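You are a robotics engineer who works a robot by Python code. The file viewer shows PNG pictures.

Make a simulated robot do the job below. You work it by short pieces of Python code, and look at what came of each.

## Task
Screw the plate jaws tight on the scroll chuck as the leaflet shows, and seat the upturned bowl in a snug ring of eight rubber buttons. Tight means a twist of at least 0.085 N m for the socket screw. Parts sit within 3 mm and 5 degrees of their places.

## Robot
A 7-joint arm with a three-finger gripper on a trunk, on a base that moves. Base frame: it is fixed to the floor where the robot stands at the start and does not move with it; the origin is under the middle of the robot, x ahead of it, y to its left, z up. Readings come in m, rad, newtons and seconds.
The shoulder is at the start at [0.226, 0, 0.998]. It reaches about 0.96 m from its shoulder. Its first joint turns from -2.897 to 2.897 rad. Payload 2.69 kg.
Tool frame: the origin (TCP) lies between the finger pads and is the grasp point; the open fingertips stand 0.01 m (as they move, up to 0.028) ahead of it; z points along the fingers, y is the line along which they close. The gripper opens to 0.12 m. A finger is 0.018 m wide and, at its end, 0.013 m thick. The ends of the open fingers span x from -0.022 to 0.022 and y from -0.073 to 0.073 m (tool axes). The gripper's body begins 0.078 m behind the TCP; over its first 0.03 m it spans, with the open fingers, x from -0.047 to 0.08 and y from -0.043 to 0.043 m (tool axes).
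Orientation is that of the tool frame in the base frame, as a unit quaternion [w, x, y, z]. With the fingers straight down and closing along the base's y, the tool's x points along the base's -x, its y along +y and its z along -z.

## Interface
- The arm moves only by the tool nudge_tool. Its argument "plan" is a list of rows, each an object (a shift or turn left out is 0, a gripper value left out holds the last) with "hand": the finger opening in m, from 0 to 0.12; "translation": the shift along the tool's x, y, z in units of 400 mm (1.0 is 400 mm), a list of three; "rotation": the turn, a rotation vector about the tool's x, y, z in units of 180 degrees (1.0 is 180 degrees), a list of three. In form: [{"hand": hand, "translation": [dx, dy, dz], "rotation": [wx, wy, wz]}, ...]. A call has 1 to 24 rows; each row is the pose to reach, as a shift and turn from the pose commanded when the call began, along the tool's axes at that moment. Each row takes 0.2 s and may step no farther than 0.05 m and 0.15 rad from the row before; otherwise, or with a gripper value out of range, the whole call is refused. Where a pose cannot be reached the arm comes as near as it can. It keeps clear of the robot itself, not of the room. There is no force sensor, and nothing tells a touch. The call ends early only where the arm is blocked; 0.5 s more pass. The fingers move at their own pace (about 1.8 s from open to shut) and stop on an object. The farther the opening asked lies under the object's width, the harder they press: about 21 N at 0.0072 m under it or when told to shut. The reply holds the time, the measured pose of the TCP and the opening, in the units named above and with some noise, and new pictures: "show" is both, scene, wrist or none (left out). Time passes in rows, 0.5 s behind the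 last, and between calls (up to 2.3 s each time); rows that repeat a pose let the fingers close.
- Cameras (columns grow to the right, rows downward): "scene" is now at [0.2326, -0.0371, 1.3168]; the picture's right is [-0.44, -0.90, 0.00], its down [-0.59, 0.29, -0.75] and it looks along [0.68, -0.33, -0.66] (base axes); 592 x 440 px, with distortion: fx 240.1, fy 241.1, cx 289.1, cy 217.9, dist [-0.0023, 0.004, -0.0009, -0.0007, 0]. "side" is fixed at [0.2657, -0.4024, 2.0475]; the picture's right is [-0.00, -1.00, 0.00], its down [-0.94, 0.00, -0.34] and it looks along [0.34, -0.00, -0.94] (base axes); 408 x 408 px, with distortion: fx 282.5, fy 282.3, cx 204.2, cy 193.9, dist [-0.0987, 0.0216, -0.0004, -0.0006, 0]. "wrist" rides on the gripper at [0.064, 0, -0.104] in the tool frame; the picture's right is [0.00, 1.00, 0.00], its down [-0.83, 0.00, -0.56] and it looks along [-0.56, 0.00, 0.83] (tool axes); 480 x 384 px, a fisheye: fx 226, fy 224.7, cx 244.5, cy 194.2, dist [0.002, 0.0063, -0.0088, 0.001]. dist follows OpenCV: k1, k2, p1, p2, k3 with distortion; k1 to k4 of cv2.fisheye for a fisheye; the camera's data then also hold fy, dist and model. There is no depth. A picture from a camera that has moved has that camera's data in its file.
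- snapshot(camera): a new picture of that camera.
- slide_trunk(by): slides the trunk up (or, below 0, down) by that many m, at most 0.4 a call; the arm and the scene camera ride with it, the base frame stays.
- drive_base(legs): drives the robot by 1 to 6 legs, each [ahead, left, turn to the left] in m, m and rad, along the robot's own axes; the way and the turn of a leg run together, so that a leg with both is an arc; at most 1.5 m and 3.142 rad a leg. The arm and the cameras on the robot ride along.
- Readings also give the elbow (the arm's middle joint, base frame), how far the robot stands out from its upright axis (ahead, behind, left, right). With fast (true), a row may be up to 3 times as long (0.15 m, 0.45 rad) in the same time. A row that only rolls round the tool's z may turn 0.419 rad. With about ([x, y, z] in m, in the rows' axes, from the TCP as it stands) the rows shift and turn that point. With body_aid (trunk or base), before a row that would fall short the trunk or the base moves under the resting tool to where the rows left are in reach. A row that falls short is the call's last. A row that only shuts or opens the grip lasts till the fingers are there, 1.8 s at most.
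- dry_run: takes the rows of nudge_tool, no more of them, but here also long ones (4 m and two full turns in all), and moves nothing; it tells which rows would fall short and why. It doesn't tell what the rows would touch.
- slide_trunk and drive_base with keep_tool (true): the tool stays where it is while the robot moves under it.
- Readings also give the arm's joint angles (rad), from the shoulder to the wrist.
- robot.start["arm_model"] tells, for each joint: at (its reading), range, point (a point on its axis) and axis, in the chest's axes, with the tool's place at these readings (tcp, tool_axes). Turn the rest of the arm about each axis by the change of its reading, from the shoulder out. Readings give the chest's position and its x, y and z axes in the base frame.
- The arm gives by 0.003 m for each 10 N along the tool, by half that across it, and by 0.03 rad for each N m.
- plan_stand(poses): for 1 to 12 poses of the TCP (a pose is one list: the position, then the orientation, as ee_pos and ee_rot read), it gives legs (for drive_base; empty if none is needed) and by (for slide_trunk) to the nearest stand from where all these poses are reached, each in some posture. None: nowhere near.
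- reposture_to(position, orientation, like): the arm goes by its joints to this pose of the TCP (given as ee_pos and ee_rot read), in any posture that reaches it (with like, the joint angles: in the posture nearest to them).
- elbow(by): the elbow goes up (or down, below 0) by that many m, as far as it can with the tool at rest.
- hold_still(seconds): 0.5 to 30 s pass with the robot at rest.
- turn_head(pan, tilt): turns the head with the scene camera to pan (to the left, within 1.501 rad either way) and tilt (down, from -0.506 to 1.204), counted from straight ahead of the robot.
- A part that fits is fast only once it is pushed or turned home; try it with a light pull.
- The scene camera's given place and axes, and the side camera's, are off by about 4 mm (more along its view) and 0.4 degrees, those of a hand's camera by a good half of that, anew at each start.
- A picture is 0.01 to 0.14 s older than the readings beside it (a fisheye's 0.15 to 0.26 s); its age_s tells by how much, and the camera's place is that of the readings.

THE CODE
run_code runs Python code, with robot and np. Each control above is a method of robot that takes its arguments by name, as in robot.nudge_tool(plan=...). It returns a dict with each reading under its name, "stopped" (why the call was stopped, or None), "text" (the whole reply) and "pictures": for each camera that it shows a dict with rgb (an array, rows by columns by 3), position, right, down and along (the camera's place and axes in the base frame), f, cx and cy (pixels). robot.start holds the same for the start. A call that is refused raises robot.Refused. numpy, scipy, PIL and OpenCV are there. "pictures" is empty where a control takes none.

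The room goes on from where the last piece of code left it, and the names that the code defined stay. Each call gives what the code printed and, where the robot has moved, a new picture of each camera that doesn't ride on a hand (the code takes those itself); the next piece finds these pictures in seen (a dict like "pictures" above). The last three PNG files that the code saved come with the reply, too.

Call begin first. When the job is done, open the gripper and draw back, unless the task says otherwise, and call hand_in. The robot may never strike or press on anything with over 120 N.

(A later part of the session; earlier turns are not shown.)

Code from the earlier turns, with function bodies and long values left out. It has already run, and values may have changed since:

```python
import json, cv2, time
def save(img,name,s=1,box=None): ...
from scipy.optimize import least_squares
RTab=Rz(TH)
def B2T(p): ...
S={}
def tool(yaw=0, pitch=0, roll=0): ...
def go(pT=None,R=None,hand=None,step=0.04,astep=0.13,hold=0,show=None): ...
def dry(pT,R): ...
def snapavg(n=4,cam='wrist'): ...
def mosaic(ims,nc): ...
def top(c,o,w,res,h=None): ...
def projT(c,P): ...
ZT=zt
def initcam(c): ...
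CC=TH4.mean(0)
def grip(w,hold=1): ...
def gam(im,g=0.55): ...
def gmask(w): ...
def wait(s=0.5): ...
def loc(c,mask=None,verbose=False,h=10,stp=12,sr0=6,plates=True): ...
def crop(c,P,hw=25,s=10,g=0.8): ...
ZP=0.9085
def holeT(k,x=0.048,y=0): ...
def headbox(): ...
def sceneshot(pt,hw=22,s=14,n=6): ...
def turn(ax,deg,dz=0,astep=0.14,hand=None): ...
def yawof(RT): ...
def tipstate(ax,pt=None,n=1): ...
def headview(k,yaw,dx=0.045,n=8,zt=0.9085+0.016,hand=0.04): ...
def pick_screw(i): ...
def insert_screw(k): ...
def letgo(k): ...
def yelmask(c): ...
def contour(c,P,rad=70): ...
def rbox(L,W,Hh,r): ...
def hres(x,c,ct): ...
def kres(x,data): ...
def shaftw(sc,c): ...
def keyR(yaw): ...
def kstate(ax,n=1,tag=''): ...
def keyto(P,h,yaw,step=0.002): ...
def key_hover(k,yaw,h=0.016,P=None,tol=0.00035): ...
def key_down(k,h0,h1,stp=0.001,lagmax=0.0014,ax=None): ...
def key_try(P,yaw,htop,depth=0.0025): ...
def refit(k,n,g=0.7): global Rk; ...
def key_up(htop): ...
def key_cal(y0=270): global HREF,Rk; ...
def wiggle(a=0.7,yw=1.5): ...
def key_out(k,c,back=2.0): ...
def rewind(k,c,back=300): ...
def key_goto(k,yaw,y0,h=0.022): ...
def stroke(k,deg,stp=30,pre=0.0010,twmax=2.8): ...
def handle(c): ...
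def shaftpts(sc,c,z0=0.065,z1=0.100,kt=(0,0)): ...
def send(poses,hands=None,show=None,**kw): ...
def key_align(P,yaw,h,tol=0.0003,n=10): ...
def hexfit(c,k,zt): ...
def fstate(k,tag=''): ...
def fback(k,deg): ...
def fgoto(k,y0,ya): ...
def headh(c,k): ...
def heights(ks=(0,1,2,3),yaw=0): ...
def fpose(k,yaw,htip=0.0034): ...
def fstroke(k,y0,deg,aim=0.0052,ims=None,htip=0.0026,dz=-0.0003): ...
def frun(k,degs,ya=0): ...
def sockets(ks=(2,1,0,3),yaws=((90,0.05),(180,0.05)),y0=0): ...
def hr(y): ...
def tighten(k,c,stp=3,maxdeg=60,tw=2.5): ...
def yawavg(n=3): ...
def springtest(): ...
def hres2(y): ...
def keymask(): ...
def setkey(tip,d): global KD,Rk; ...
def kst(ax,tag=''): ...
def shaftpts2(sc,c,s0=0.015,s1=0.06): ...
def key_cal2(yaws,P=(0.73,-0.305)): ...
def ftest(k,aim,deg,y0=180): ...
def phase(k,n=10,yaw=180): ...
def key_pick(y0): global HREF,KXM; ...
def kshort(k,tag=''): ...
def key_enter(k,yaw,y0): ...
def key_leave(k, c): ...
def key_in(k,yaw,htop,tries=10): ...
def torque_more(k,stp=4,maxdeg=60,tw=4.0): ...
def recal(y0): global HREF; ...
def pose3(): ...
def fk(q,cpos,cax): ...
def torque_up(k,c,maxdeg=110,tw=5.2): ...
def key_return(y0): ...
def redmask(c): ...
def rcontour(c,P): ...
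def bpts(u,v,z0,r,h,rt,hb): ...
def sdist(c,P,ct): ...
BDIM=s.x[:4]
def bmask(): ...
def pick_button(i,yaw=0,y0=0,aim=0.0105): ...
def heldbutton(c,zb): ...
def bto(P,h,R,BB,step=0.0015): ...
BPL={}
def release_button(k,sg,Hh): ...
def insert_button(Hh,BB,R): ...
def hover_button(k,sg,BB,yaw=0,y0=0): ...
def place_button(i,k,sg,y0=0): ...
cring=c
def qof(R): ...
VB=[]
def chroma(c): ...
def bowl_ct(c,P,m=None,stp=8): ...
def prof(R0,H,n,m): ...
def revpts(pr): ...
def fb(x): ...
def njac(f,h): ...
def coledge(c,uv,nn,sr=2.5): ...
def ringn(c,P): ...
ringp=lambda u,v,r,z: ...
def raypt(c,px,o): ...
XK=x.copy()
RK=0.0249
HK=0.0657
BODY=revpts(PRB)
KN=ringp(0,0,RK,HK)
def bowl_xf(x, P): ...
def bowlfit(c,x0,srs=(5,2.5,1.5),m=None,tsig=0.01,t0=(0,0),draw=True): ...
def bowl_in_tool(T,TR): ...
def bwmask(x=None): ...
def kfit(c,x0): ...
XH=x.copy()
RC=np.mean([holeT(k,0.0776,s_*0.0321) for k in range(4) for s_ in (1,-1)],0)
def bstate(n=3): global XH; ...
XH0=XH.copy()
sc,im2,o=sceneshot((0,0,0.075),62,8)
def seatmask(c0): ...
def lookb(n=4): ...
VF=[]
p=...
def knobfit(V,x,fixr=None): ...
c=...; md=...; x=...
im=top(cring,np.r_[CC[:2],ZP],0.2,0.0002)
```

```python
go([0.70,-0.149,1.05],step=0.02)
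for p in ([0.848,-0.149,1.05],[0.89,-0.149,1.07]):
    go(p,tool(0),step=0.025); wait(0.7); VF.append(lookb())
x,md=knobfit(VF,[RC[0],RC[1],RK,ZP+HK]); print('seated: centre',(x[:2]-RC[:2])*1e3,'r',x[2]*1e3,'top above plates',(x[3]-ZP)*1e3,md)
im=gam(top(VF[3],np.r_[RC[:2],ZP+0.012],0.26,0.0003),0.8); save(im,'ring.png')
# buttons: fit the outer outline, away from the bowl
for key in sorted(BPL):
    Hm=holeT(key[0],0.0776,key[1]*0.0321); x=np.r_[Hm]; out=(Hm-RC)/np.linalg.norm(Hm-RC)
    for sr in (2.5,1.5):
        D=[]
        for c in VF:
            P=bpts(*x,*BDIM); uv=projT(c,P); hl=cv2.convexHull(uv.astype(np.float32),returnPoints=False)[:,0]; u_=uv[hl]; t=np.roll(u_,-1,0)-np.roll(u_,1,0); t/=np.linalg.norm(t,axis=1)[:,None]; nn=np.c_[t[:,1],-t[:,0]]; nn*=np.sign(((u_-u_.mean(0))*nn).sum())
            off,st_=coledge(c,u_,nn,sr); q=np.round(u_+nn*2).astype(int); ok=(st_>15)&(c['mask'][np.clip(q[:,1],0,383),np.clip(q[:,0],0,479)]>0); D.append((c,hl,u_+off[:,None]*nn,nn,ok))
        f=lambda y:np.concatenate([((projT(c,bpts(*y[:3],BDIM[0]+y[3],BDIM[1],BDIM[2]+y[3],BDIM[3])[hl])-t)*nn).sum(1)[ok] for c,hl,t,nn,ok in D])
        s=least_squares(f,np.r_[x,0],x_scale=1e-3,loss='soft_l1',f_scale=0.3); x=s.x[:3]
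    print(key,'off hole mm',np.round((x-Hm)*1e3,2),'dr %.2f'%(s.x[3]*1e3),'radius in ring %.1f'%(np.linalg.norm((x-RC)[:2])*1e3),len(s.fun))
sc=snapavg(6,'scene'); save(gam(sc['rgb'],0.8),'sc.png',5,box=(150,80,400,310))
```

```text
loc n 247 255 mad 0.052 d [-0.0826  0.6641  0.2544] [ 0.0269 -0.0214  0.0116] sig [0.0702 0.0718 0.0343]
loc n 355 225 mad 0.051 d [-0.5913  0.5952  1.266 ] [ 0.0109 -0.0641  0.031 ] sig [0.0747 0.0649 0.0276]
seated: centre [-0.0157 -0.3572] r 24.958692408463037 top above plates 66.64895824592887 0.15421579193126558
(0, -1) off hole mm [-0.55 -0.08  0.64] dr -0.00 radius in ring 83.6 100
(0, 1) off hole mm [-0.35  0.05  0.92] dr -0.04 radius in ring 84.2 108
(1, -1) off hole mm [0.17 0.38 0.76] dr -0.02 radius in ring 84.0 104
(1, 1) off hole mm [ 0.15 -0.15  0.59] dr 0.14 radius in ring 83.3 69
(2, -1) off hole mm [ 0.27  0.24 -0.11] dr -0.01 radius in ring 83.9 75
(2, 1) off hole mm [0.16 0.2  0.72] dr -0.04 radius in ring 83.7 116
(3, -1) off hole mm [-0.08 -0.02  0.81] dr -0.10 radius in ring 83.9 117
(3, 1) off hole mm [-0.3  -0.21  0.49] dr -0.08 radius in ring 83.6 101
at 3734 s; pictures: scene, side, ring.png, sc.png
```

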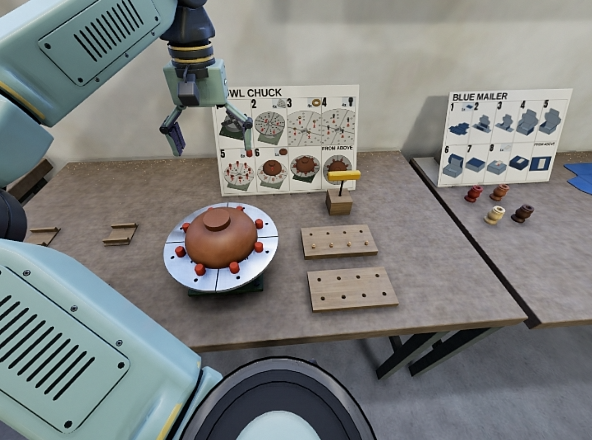

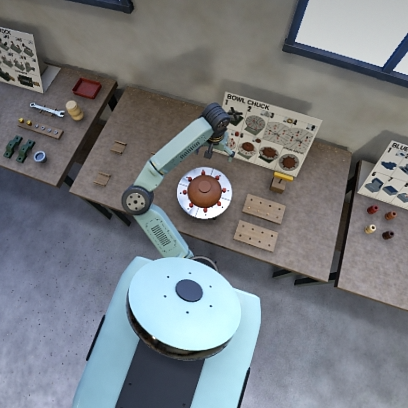

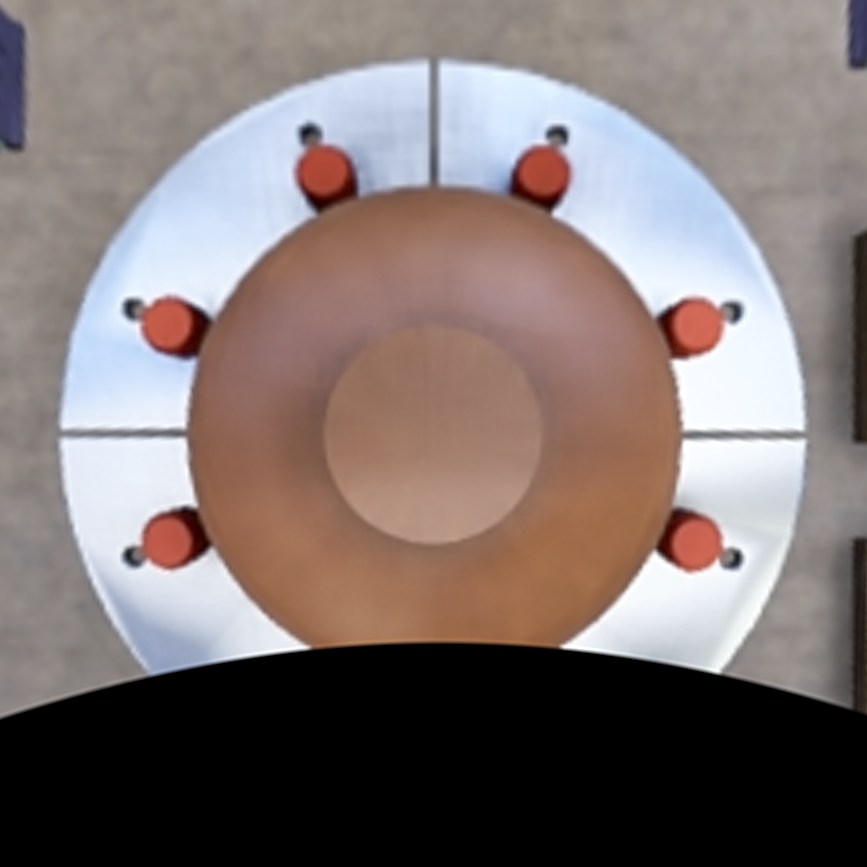

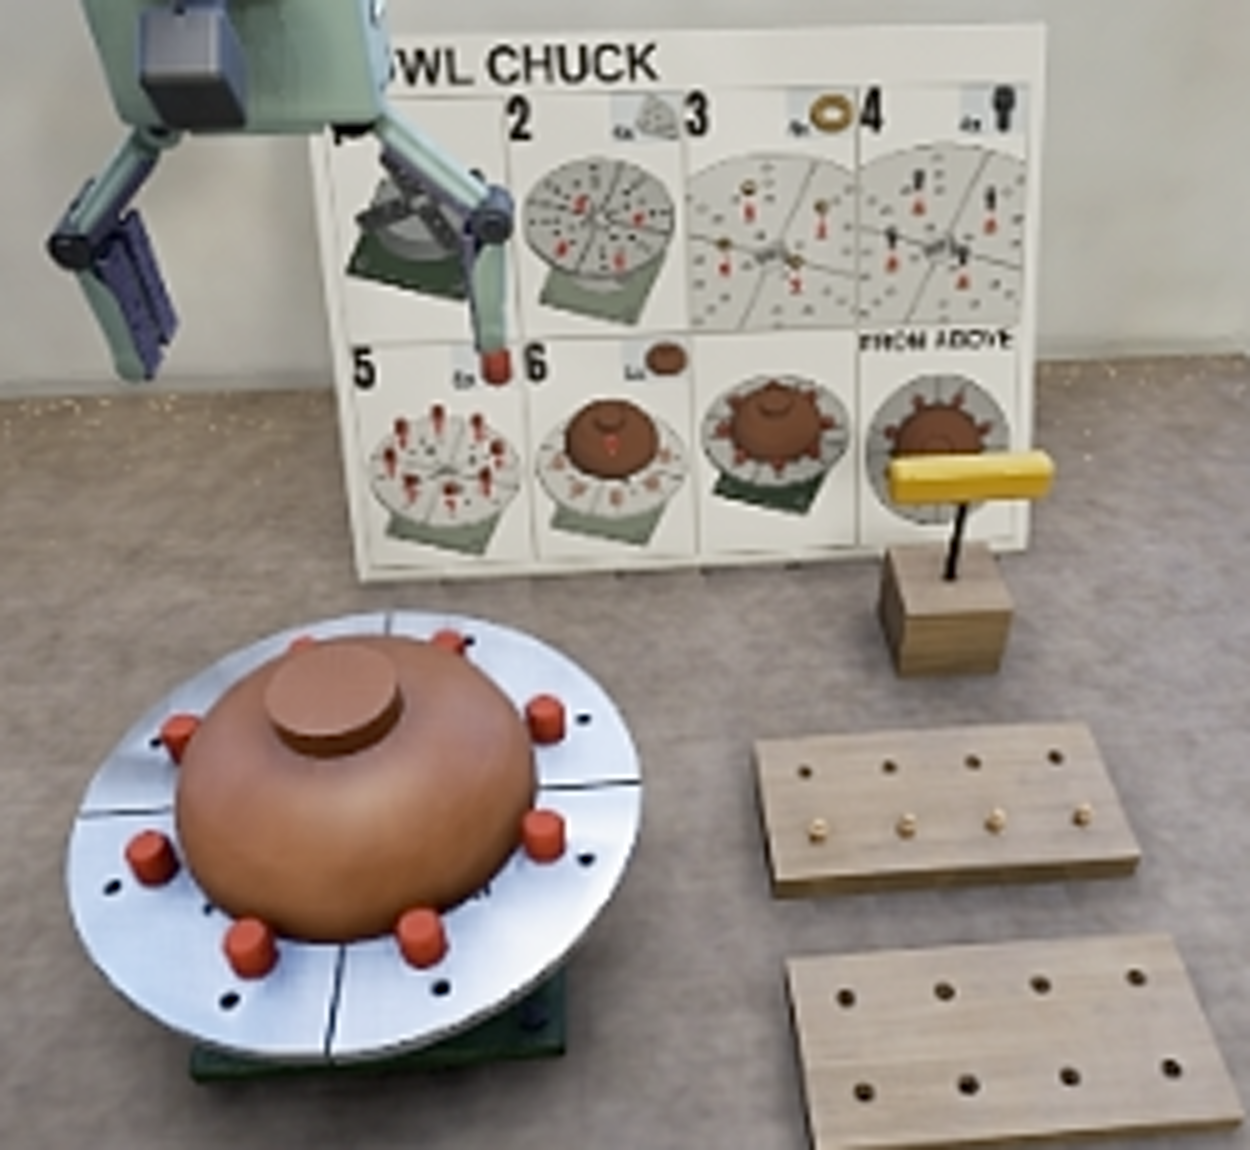

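```python
go([0.84,-0.149,1.10],step=0.025); dry([0.72,-0.45,1.10],tool(0)); go([0.72,-0.45,1.10],step=0.03); wait(2.0); print(S['w'],B2T(S['p']))
sc=snapavg(6,'scene'); save(gam(sc['rgb'],0.8),'sc.png',5,box=(150,170,300,310))
```

```text
every row is in reach
0.1194 [ 0.7198 -0.4498  1.0995]
at 3740 s; pictures: scene, side, sc.png
```

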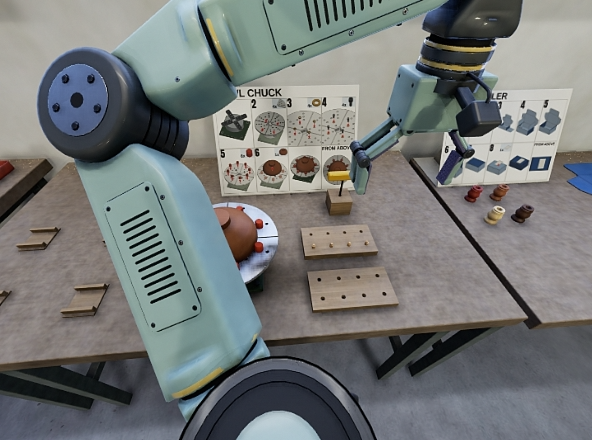

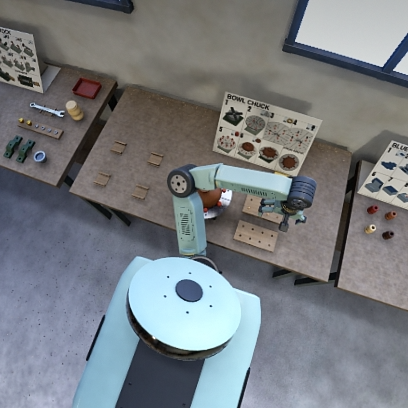

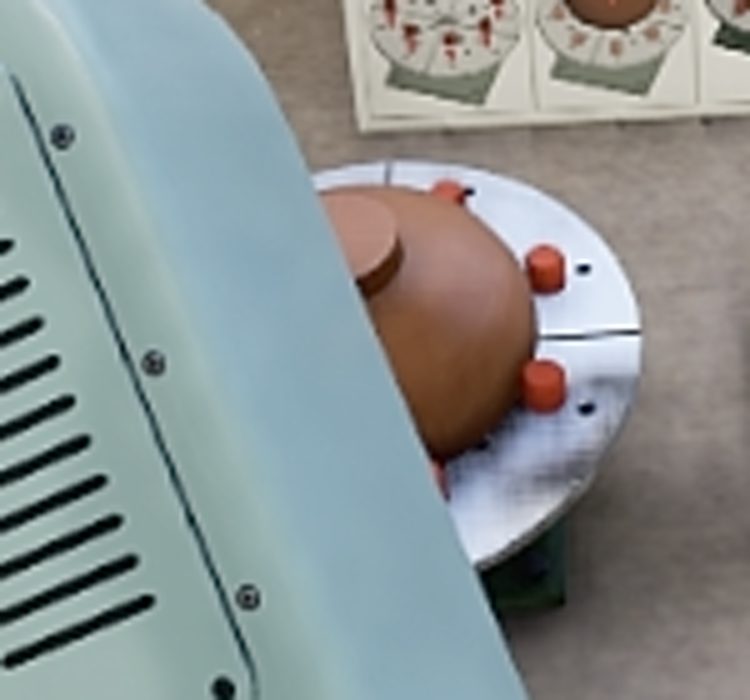

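```python
print(B2T(S['r']['elbow']))
go([0.70,-0.42,1.10],tool(50),step=0.03); wait(0.8); c=snapavg(5); save(crop(initcam(c),RC+[0,0,0.02],85,5,0.8)[0],'w.png'); print(S['w'],S['q'])
```

```text
[ 0.697  -0.1155  1.2048]
0.1194 [-0.66   2.1    0.88   1.957  0.78   1.895  0.667]
at 3743 s; pictures: scene, side, w.png
```

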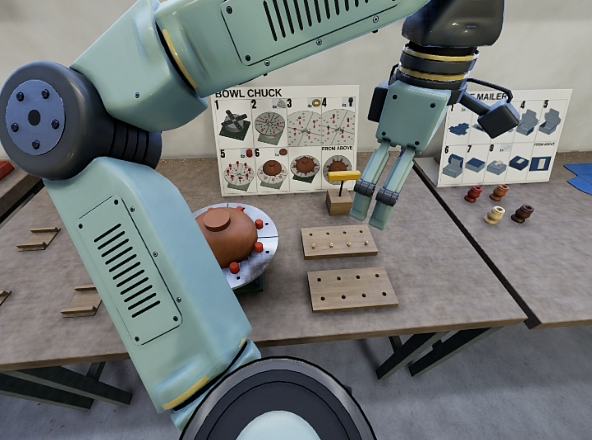

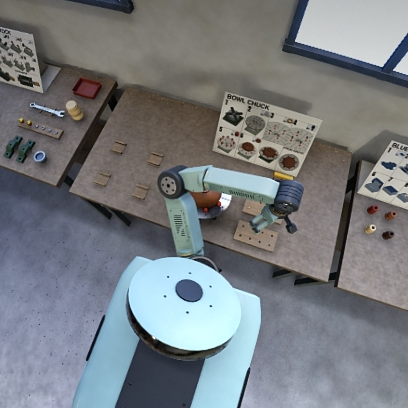

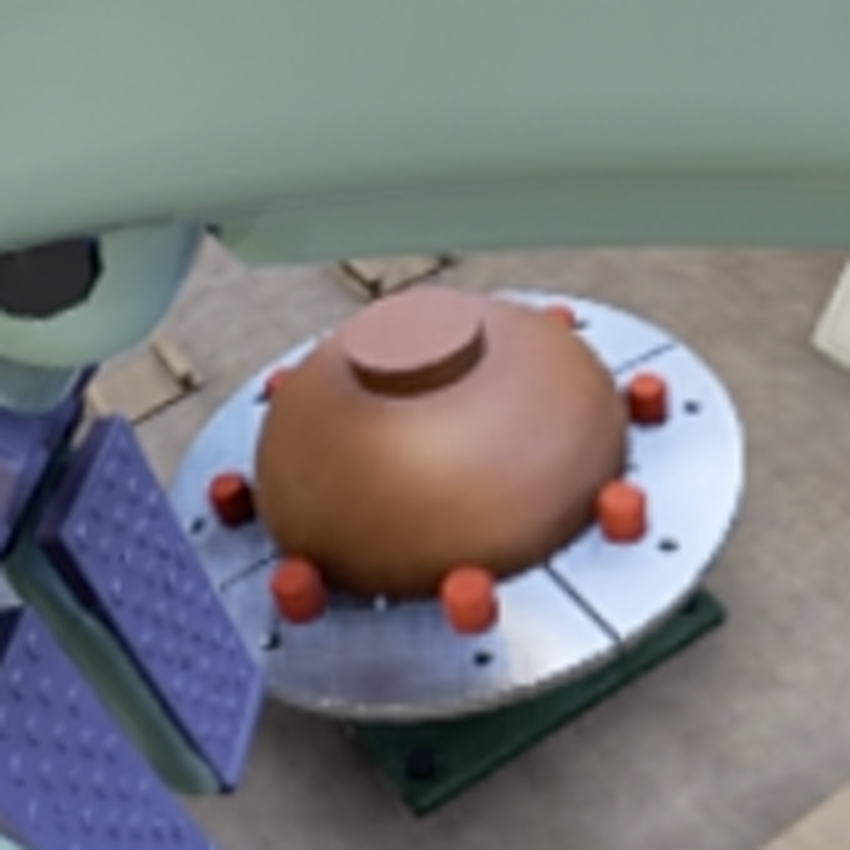

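Request:
hand_in()

```text
Handed in.
```

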